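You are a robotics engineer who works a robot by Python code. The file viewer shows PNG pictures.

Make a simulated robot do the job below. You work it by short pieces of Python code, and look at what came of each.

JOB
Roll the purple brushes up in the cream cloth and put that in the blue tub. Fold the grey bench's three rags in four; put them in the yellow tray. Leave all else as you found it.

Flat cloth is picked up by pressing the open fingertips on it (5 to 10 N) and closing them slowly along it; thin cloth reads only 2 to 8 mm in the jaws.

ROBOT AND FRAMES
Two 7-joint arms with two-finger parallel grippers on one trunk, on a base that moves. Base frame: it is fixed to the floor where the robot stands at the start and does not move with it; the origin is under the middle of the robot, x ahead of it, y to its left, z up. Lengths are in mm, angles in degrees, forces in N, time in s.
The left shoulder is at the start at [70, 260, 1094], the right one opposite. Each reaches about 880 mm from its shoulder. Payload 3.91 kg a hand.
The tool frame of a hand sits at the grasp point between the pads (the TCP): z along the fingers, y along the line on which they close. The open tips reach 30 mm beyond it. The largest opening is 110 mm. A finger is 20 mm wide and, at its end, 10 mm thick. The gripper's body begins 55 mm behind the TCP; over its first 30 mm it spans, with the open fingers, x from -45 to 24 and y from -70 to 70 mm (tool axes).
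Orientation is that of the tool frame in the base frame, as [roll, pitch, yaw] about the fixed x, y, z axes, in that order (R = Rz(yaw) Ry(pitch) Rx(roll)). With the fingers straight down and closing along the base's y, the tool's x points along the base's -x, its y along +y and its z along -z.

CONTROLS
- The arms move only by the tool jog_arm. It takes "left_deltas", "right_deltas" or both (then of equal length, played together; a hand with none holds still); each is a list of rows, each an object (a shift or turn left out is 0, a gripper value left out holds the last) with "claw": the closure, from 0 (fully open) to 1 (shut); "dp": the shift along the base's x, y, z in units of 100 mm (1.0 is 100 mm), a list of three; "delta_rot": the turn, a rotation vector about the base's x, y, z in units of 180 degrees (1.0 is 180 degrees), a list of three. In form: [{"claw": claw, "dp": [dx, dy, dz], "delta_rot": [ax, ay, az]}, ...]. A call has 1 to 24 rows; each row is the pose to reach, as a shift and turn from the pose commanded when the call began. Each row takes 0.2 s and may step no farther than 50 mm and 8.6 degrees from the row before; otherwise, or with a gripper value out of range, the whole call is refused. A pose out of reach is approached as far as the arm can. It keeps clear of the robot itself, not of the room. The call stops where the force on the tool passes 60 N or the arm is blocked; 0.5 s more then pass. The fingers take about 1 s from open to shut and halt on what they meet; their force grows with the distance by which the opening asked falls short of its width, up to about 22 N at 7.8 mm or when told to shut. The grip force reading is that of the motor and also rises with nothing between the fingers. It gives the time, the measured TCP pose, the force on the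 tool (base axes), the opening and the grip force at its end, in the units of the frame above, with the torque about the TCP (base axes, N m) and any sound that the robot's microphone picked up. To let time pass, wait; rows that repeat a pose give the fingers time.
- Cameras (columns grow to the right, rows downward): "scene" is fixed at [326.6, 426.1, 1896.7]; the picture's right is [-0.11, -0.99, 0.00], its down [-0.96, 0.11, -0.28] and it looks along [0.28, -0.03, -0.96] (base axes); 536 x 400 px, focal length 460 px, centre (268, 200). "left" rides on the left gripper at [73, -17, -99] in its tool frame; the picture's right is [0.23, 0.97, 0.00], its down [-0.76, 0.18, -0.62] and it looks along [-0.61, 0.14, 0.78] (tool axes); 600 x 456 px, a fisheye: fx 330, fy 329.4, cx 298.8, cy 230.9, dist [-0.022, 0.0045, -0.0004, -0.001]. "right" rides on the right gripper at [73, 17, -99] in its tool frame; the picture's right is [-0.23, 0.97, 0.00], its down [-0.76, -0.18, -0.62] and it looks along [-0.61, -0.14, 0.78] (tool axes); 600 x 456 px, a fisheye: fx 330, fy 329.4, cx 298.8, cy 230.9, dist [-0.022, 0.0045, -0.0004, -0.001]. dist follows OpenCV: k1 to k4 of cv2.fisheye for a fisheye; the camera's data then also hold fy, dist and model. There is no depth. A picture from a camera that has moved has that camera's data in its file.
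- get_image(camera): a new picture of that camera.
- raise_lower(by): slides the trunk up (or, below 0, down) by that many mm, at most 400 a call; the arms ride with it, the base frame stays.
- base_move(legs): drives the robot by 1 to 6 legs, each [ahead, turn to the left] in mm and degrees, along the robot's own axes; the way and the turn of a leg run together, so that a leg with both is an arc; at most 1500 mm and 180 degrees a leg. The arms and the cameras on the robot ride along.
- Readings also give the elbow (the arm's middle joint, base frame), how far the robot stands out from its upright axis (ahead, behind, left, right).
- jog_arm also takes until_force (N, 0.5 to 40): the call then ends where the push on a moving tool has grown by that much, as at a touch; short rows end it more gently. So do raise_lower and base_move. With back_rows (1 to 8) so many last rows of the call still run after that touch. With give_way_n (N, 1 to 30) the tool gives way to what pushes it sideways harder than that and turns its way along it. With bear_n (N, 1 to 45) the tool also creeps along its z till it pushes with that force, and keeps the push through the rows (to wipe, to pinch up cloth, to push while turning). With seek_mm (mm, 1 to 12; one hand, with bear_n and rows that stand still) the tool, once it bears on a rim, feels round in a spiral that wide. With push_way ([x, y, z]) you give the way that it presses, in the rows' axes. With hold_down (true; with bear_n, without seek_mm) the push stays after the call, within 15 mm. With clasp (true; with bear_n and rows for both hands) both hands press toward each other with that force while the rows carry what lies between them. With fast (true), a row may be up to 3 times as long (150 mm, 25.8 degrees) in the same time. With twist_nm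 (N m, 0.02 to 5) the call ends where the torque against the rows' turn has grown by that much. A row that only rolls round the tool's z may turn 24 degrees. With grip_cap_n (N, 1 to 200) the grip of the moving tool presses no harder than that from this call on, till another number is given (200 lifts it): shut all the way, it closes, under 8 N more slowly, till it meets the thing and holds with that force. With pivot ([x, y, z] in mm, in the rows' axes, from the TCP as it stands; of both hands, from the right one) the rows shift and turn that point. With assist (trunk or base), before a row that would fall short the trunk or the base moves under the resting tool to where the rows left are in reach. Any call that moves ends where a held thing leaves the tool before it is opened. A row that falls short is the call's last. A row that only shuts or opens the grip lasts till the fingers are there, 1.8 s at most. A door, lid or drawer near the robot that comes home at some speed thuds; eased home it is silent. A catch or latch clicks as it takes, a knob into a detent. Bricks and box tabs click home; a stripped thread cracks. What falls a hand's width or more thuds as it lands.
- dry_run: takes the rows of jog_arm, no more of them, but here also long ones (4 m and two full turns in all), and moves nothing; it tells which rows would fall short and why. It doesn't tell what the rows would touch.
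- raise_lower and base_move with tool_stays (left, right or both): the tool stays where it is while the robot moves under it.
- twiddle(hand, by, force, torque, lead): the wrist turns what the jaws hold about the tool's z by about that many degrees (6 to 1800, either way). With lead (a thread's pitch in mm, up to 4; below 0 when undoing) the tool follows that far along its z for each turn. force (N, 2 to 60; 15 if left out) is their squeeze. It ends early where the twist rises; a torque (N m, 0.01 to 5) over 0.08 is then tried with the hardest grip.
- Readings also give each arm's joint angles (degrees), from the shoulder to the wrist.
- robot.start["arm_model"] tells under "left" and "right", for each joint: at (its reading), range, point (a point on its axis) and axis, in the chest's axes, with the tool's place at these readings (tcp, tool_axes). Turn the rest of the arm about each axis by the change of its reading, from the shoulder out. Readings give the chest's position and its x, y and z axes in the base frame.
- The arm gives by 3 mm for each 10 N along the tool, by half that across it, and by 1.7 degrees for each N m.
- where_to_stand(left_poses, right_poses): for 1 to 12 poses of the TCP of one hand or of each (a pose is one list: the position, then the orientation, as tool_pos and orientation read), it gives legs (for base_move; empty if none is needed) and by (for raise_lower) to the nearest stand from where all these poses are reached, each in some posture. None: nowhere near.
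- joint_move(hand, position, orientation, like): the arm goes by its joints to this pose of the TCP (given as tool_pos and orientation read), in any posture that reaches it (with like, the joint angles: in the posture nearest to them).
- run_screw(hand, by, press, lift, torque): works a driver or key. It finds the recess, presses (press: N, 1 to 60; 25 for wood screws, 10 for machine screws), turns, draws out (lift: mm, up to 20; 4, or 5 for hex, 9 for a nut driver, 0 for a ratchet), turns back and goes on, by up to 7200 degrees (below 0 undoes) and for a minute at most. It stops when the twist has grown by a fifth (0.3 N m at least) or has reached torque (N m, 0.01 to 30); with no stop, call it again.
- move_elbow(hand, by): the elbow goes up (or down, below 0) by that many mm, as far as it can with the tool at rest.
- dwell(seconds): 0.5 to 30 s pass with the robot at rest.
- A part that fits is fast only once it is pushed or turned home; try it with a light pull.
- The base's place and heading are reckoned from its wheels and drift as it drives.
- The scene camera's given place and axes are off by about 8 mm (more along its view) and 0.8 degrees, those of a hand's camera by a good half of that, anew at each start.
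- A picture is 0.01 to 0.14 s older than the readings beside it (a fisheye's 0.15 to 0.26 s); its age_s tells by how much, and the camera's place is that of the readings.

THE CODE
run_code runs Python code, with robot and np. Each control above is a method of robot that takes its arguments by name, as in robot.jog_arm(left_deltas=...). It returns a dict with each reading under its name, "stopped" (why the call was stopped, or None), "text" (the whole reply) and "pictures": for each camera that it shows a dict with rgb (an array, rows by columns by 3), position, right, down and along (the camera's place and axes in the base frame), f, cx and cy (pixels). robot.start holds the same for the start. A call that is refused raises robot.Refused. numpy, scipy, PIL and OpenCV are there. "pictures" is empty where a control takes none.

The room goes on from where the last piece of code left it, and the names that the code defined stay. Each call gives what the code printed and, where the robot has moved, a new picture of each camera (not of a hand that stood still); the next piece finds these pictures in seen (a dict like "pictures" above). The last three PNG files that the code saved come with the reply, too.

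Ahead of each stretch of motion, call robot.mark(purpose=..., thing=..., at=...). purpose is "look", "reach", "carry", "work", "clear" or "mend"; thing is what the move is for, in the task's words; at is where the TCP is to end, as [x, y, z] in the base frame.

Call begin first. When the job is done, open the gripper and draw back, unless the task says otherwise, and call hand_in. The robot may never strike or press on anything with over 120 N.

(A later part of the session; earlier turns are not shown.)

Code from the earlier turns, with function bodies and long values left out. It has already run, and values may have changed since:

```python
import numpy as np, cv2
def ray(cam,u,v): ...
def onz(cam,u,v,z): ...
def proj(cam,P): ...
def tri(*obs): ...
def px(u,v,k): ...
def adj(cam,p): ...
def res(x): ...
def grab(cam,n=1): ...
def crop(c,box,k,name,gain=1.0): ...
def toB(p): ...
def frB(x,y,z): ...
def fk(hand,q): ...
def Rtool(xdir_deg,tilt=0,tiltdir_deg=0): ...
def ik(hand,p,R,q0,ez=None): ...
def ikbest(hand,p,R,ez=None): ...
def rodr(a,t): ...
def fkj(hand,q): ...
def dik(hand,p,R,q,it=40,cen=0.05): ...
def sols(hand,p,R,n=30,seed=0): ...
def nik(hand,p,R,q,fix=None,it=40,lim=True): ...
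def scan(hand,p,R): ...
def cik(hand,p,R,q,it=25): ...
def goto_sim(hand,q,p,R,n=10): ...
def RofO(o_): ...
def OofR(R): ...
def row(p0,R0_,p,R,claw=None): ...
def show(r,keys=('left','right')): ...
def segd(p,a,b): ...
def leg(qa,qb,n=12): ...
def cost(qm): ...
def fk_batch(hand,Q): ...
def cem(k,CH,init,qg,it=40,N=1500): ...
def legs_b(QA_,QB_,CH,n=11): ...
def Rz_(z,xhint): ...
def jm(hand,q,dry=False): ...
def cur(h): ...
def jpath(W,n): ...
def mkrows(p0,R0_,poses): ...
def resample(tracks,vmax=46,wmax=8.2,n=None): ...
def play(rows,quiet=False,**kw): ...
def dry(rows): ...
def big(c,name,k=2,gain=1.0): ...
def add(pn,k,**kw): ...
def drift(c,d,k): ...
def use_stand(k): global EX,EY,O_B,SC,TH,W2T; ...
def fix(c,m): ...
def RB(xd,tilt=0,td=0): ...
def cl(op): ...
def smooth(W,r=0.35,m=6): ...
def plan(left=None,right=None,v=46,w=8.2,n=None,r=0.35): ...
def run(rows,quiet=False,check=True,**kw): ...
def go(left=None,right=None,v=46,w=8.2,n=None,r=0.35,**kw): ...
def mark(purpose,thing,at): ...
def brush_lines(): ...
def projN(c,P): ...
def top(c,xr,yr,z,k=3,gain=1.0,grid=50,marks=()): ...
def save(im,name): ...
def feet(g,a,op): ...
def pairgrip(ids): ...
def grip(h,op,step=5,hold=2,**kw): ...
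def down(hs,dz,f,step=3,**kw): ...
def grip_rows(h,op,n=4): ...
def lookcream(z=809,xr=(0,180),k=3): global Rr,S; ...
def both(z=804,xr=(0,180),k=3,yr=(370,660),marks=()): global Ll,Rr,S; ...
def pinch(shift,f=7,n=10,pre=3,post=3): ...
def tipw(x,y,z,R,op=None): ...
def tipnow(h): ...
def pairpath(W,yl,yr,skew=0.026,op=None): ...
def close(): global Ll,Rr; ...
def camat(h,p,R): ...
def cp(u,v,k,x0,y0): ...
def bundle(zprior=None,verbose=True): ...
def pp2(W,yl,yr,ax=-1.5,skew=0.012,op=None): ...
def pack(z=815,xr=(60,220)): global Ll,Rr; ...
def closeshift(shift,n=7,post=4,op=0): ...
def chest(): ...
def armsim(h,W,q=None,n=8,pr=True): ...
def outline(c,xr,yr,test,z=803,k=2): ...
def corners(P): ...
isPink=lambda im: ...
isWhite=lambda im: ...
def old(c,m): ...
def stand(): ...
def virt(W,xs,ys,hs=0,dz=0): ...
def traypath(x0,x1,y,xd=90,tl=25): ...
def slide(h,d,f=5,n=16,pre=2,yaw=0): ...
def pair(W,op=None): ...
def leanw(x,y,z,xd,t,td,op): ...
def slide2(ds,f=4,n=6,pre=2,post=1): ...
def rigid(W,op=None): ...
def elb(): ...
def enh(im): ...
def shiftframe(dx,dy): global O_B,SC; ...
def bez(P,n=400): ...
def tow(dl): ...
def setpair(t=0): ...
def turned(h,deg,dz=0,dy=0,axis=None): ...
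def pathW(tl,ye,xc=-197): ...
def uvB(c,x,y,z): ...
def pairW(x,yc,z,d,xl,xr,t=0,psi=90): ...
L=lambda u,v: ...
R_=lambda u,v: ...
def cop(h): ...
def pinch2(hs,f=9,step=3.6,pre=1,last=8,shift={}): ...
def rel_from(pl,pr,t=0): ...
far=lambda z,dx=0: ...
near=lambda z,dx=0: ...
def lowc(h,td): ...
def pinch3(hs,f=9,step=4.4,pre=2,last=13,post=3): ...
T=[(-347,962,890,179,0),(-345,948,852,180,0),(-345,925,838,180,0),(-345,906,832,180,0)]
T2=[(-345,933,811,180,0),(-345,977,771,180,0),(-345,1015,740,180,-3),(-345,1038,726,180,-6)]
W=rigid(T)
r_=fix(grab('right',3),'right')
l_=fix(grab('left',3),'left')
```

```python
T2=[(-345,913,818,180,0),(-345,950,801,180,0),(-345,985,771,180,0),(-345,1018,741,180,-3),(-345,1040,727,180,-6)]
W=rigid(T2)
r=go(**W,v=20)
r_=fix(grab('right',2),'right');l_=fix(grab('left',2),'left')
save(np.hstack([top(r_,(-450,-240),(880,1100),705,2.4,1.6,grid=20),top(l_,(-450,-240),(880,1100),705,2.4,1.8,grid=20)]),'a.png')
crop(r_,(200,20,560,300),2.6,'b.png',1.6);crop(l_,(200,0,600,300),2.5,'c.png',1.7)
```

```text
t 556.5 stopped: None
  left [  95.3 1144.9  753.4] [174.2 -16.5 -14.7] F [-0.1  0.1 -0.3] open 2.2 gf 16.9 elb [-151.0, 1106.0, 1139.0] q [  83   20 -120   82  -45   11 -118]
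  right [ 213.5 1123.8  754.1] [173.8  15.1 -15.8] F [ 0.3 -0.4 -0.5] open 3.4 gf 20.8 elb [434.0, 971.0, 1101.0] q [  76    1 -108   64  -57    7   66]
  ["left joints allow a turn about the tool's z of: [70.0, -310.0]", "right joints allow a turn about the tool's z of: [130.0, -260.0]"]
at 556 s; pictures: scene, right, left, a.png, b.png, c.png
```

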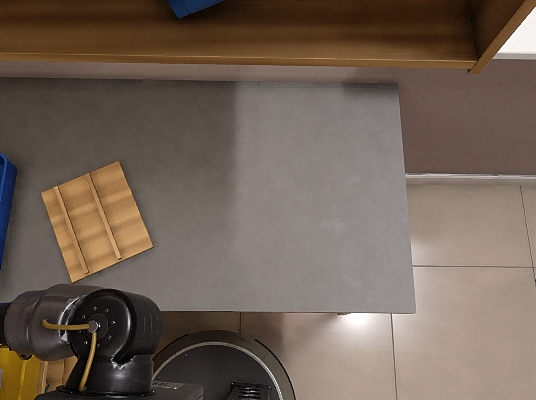

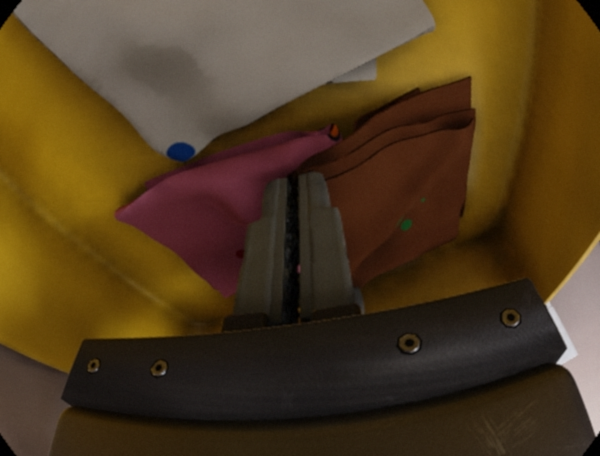

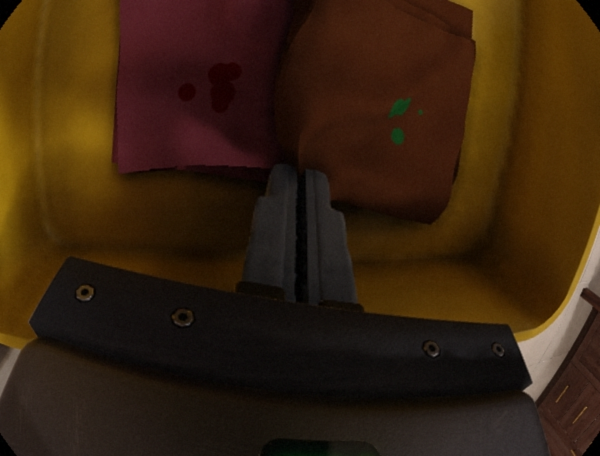

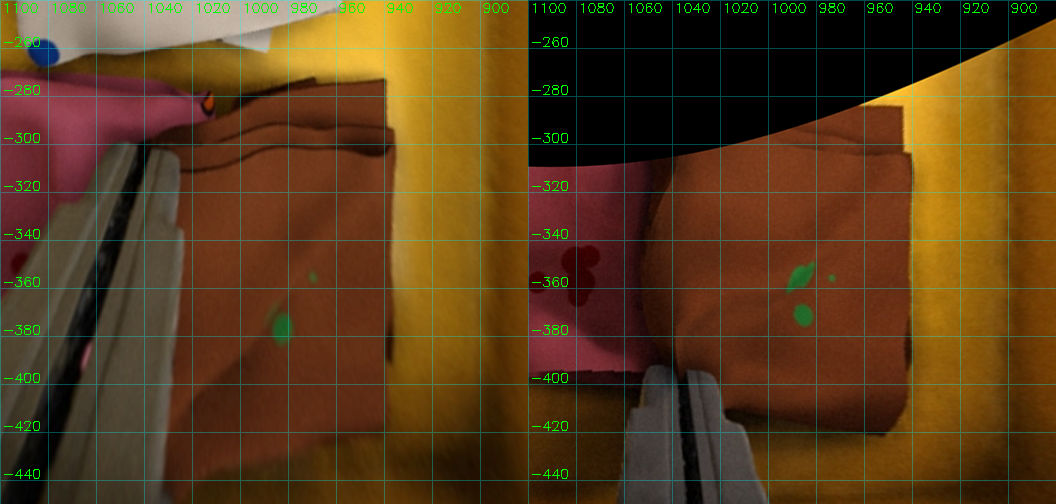

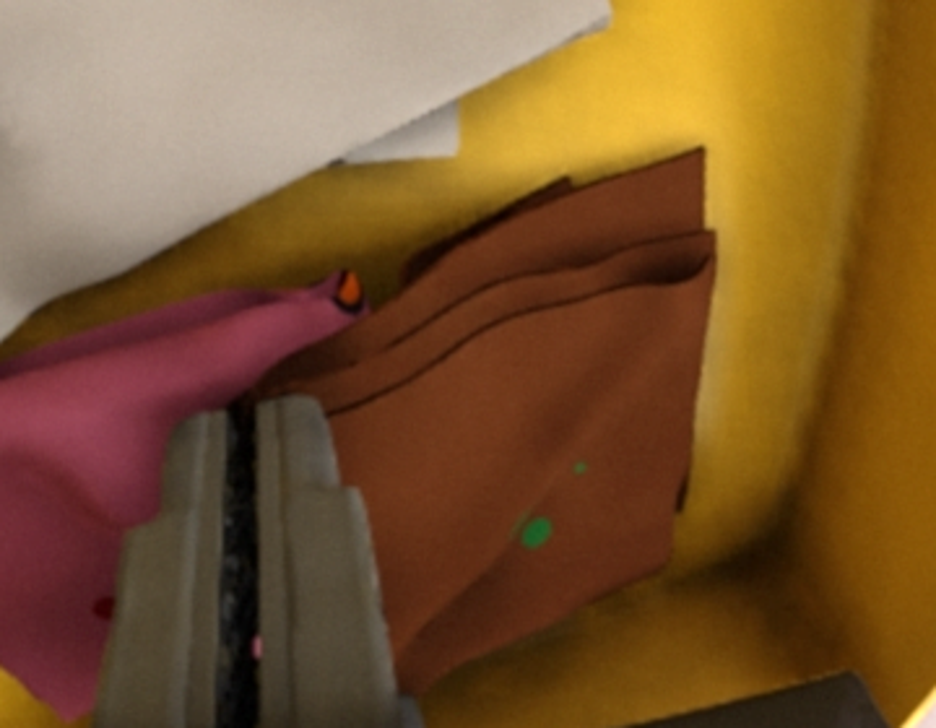

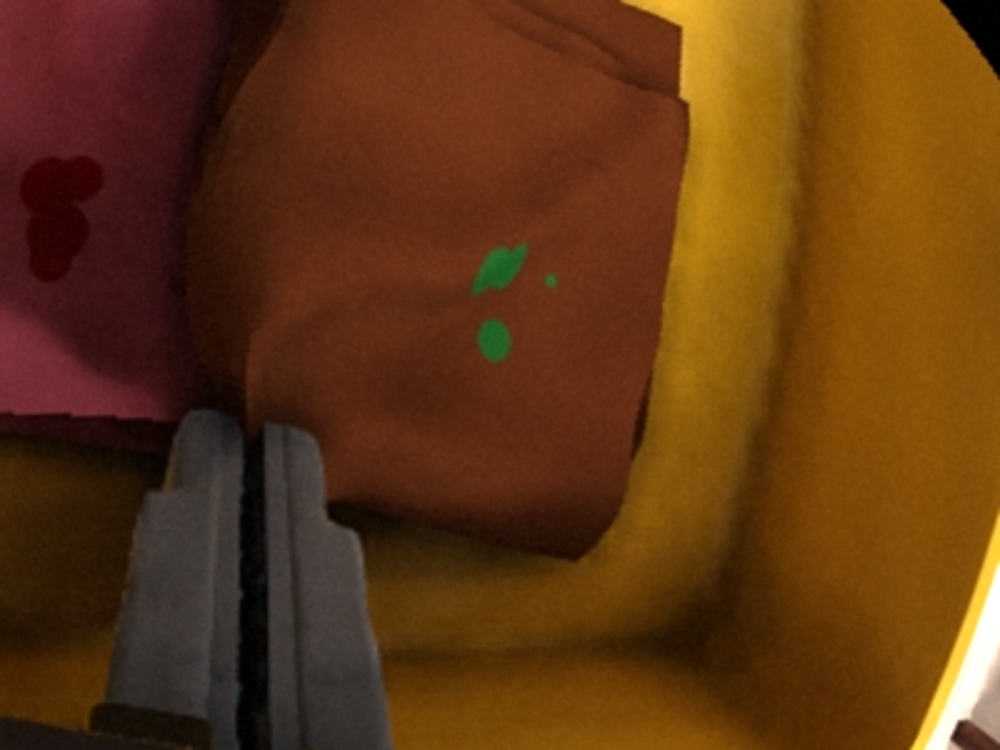

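```python
W=rigid([(-345,1047,730,180,-7),(-345,1056,729,180,-8)])
r=go(**W,n=3)
r_=fix(grab('right',2),'right');l_=fix(grab('left',2),'left')
save(np.hstack([top(r_,(-450,-240),(880,1100),703,2.4,1.6,grid=20),top(l_,(-450,-240),(880,1100),703,2.4,1.8,grid=20)]),'a.png')
crop(r_,(270,40,500,240),4.2,'b.png',1.9);crop(l_,(200,0,600,300),2.5,'c.png',1.7)
```

```text
t 557.5 stopped: None
  left [  97.7 1160.3  756.2] [172.  -16.8 -14.1] F [-0.1  0.1 -0.4] open 2.2 gf 17.5 elb [-138.0, 1107.0, 1140.0] q [  83   18 -121   76  -46   16 -120]
  right [ 215.9 1140.3  755.9] [171.8  14.9 -16.9] F [ 0.5 -0.3 -0.5] open 3.4 gf 20.4 elb [415.0, 974.0, 1103.0] q [  77   -2 -109   55  -58   13   63]
  ["left joints allow a turn about the tool's z of: [60.0, -310.0]", "right joints allow a turn about the tool's z of: [140.0, -260.0]"]
at 558 s; pictures: scene, right, left, a.png, b.png, c.png
```

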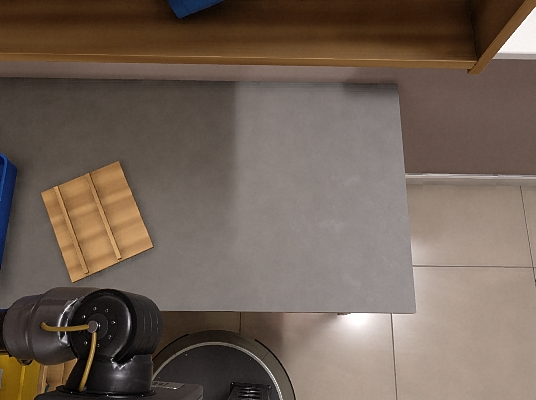

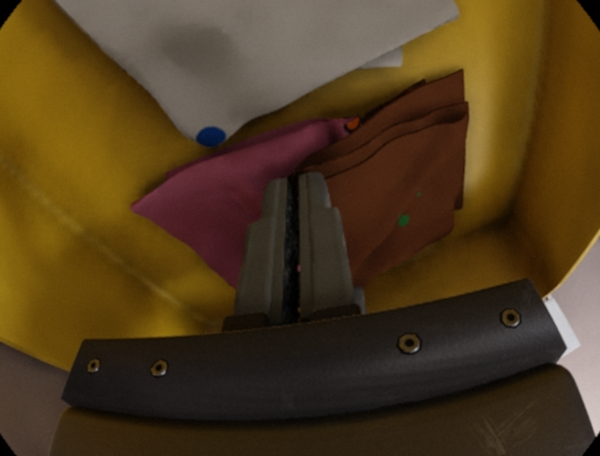

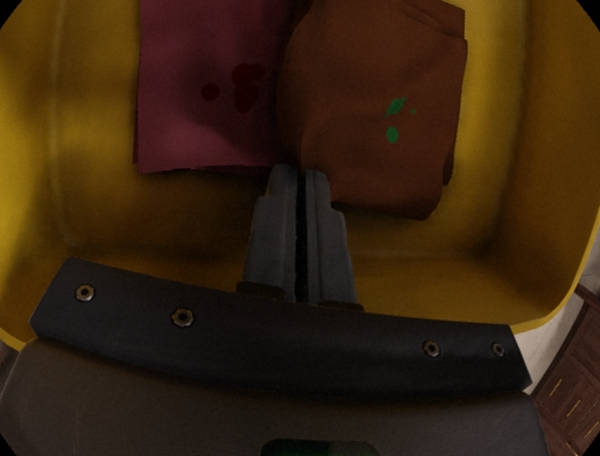

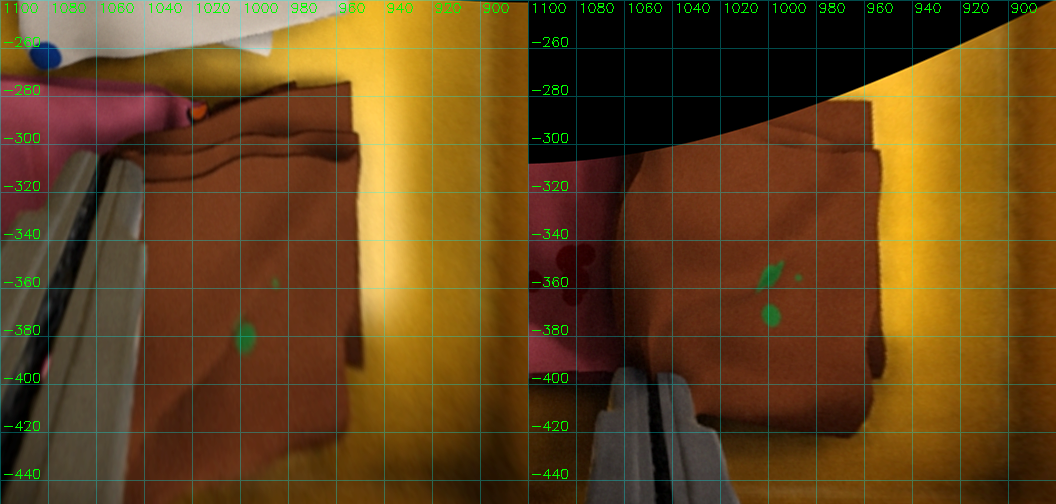

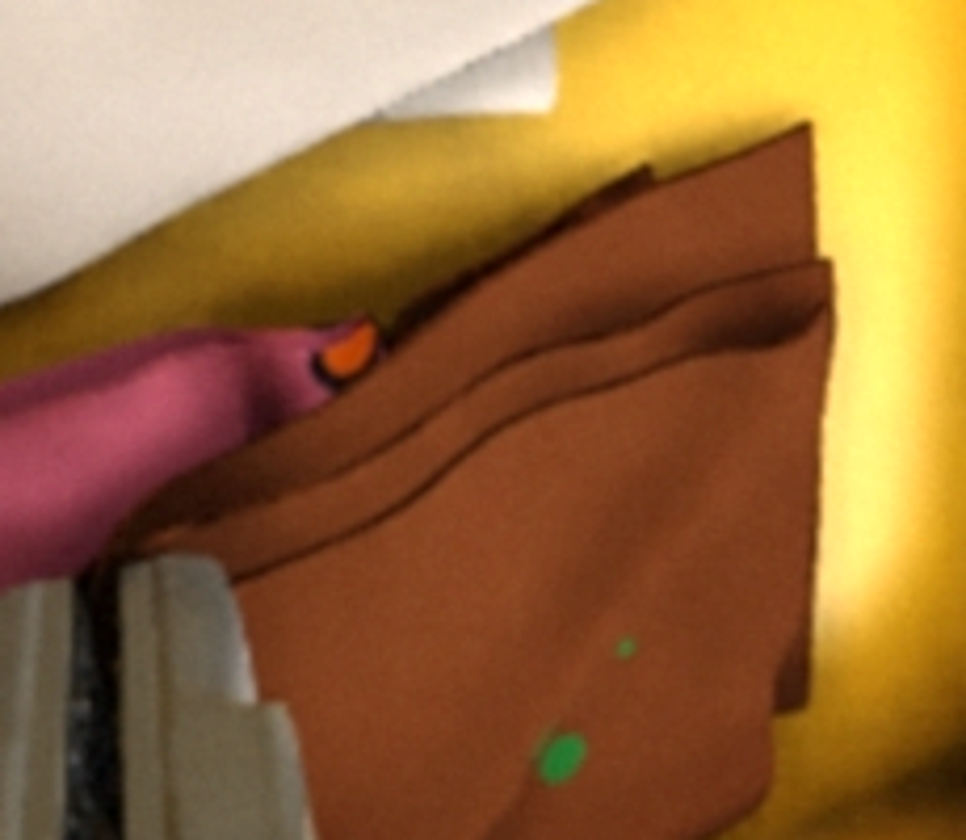

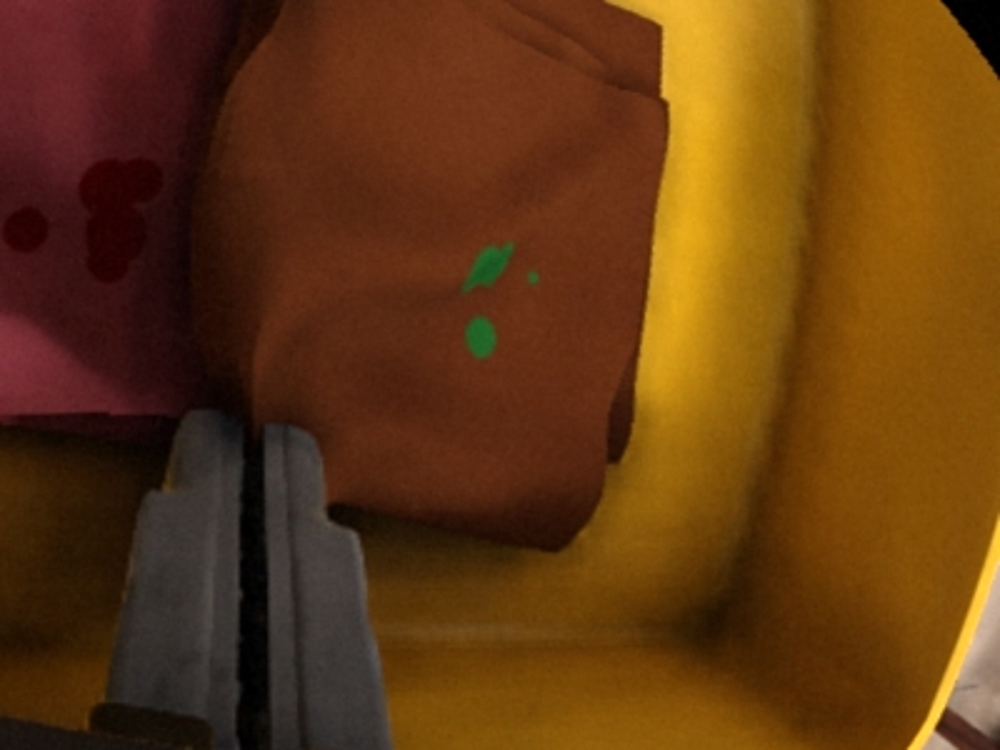

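```python
c,psi=setpair(-8);print(c,psi)
W=rigid([(c[0],c[1]+9,c[2]+1,psi,-8,22)])
mark('clear','brown rag in the yellow tray',rigid([(-345,1050,900,180,0,40)])['right'][-1][0])
r=go(**W,n=4)
W=rigid([(c[0],c[1]+13,765,psi,-7,30),(-345,1060,840,180,-3,45),(-345,1040,900,180,0,60)])
r=go(**W,v=34)
r_=fix(grab('right',2),'right');l_=fix(grab('left',2),'left')
save(np.hstack([top(r_,(-460,-80),(880,1200),705,1.6,1.4,grid=50),top(l_,(-460,-80),(880,1200),705,1.6,1.6,grid=50)]),'a.png')
crop(r_,(100,0,560,300),2.2,'b.png',1.4);crop(l_,(150,0,550,300),2.5,'c.png',1.5)
```

```text
[-345.4 1055.9  729.4] -179.76154158376937
t 559.5 stopped: None
  left [  99.2 1168.7  757.5] [171.5 -16.9 -14. ] F [-0.5  0.  -0.5] open 22.1 gf 0.1 elb [-132.0, 1107.0, 1140.0] q [  83   17 -121   73  -46   19 -121]
  right [ 217.6 1148.9  756.1] [171.8  14.9 -16.9] F [ 0.6 -0.3 -0.4] open 22.3 gf 0.1 elb [406.0, 975.0, 1104.0] q [  77   -4 -110   52  -58   15   61]
  ["left joints allow a turn about the tool's z of: [60.0, -310.0]", "right joints allow a turn about the tool's z of: [150.0, -260.0]"]
t 561.5 stopped: None
  left [  94.8 1140.3  926.9] [-179.4  -15.6  -16.7] F [-0.4  0.2 -0.2] open 60.2 gf 0.0 elb [-191.0, 1102.0, 1265.0] q [ 102   26 -115  103  -53   10 -105]
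  right [ 213.9 1120.8  927. ] [179.6  15.8 -15.1] F [ 0.8 -0.1 -0.3] open 60.2 gf 0.0 elb [478.0, 974.0, 1214.0] q [ 92   7 -98  87 -67   6  82]
  ["left joints allow a turn about the tool's z of: [70.0, -280.0]", "right joints allow a turn about the tool's z of: [90.0, -280.0]"]
at 561 s; pictures: scene, right, left, a.png, b.png, c.png
```

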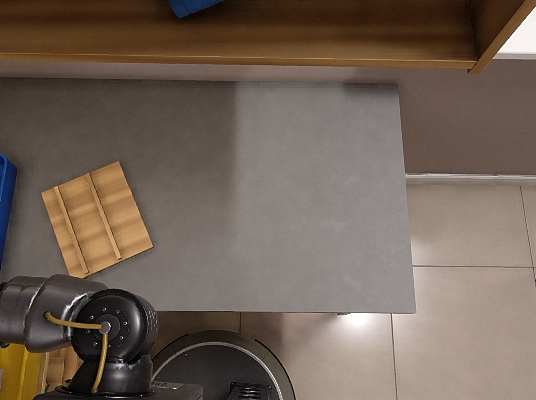

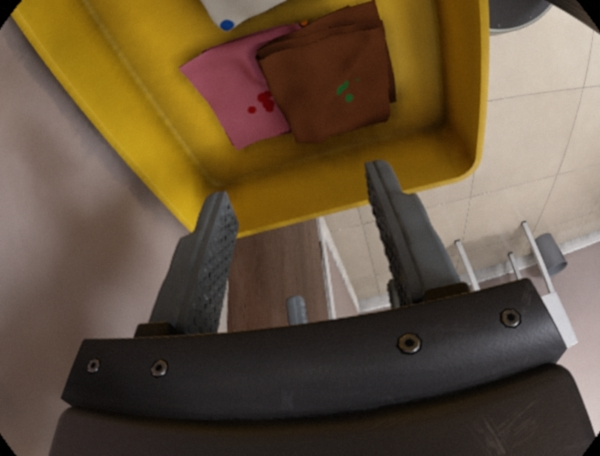

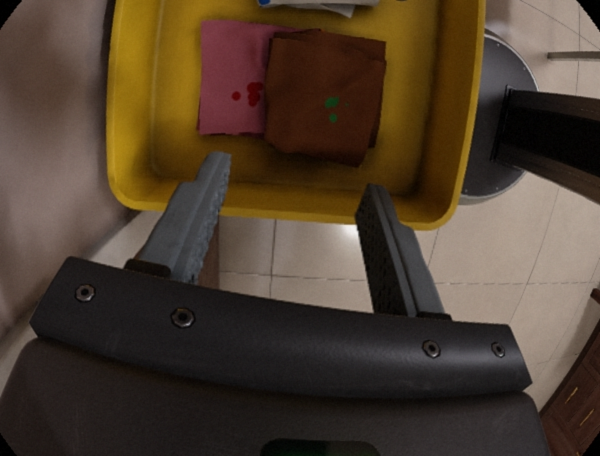

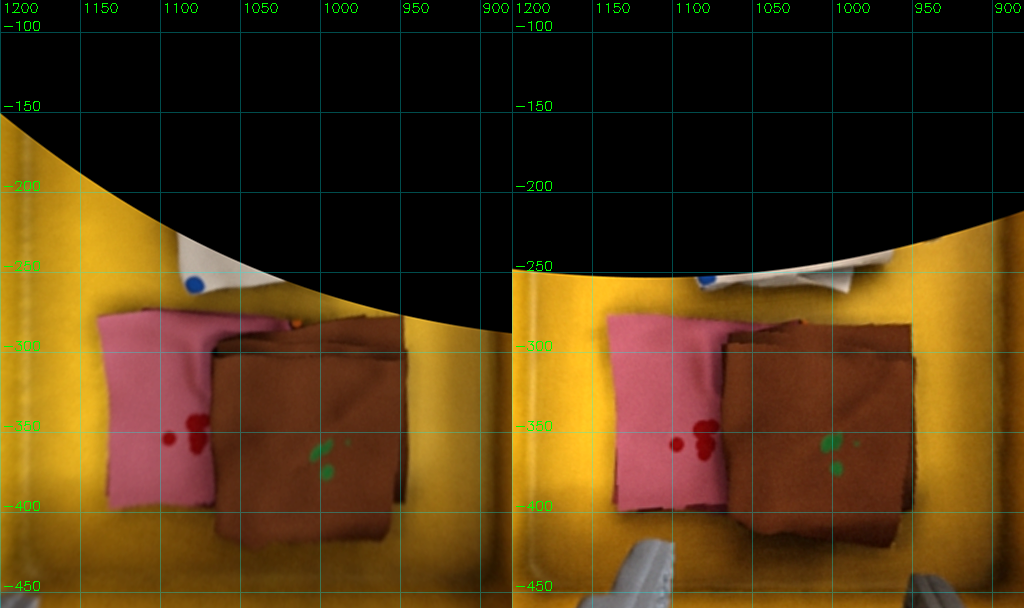

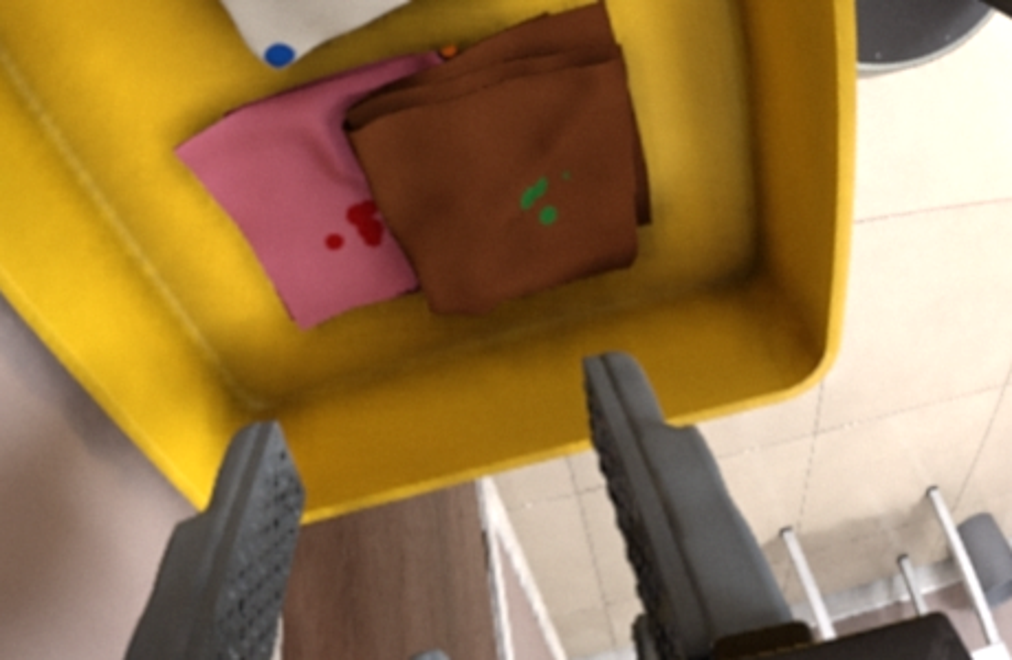

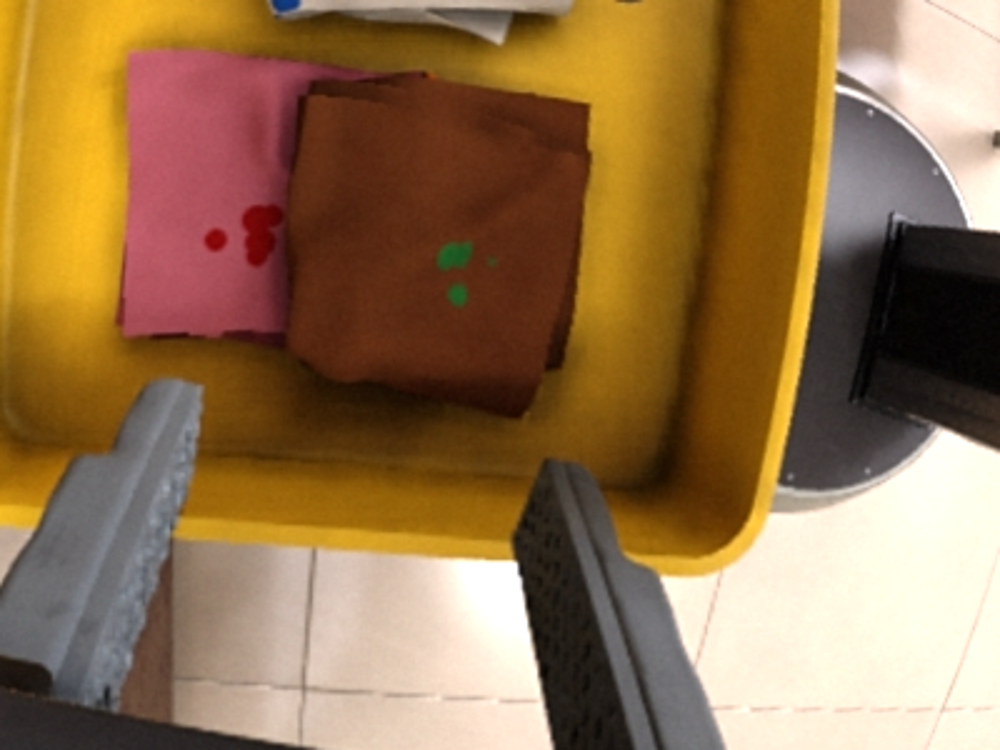

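```python
for nm,a,b in[('green',(533,193),(455,256)),('crease',(352,133),(305,97)),('fold end',(635,262),(522,415)),('top corner',(620,62),(590,152))]:
    p,e=tri((r_,*cp(*a,2.2,100,0)),(l_,*cp(*b,2.5,150,0)));print(nm,toB(p).round(),e)
WL=[tipw(-440,950,975,RB(0,8,0),110)];WR=[tipw(-140,950,975,RB(0,5,180),110)]
rows=plan(left=WL,right=WR,v=36);print(dry(rows))
mark('clear','yellow tray',WR[-1][0])
r=run(rows)
s=fix(grab('scene',2),'scene');r_=fix(grab('right',3),'right');l_=fix(grab('left',3),'left')
save(top(r_,(-480,0),(860,1220),705,2,1.3,grid=50),'a.png');crop(r_,(0,0,600,340),1.8,'b.png',1.2)
```

```text
green [-357. 1000.  712.] [0.6, 0.6]
crease [-299. 1064.  719.] [1.6, 1.6]
fold end [-423.  959.  695.] [2.2, 2.2]
top corner [-305.  949.  710.] [0.8, 0.8]
every row is in reach
t 563.8 stopped: None
  left [  42.1 1058.5 1002.3] [179.7  -8.2  -9. ] F [-0.4  0.1 -0.4] open 109.9 gf 0.0 elb [-222.0, 1077.0, 1334.0] q [ 114   31 -111  127  -63   10  -79]
  right [ 343.8 1008.6 1002.9] [-179.9    5.2   -8.8] F [ 0.3  0.  -0.3] open 109.9 gf 0.0 elb [579.0, 906.0, 1319.0] q [ 110   25 -106  119  -70   13   90]
  ["left joints allow a turn about the tool's z of: [90.0, -250.0]", "right joints allow a turn about the tool's z of: [80.0, -260.0]"]
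at 564 s; pictures: scene, right, left, a.png, b.png
```

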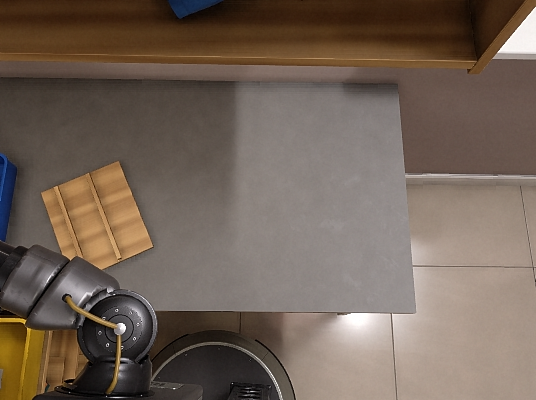

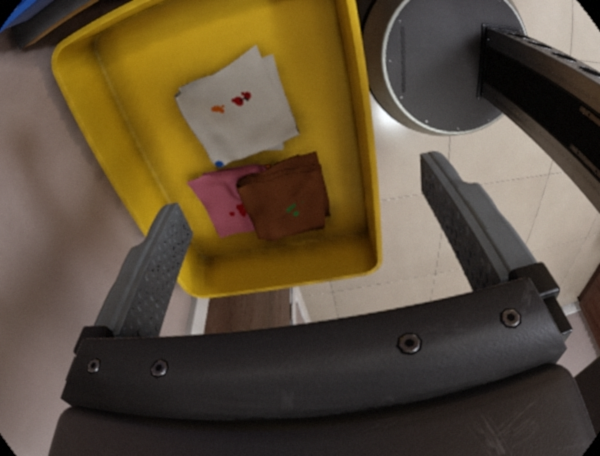

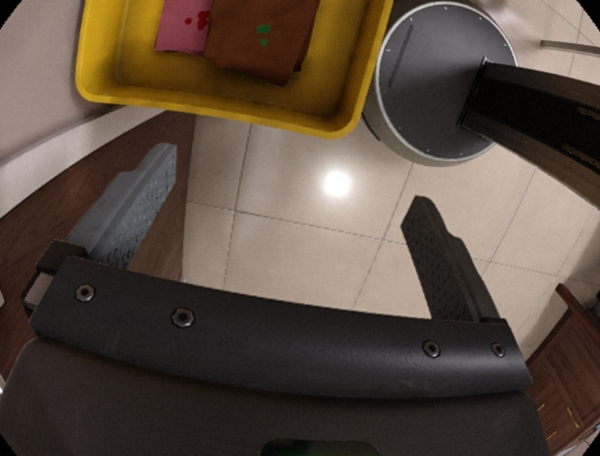

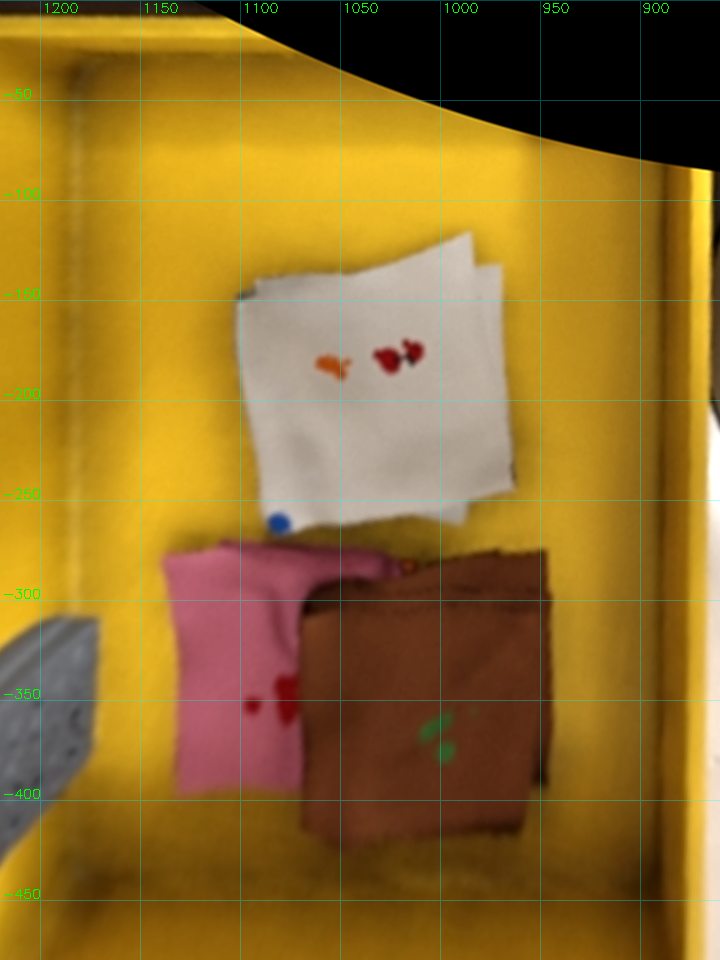

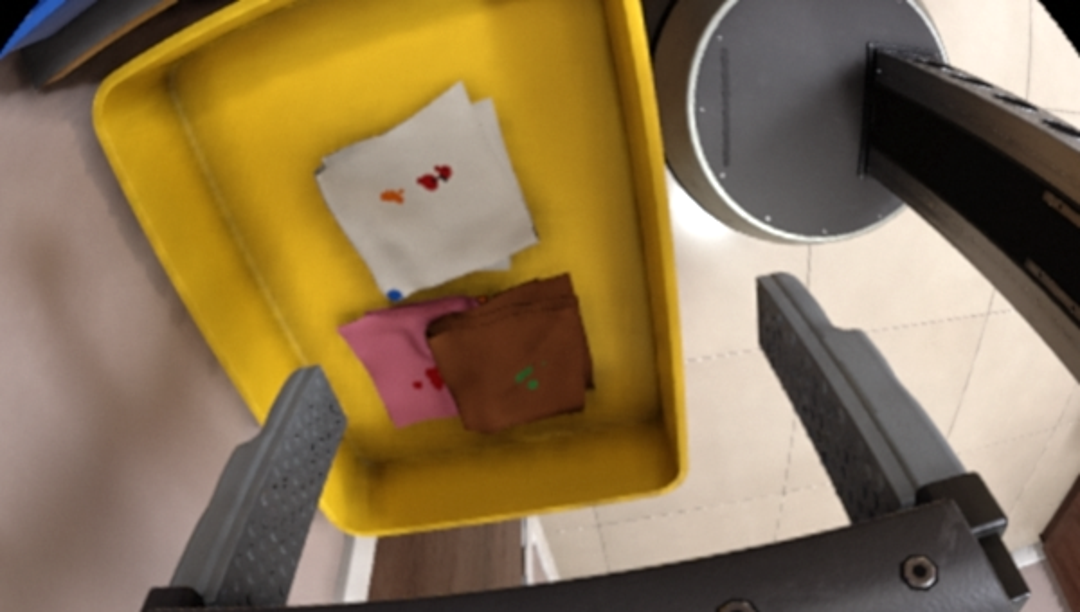

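Request:
hand_in()

```text
Handed in.
```

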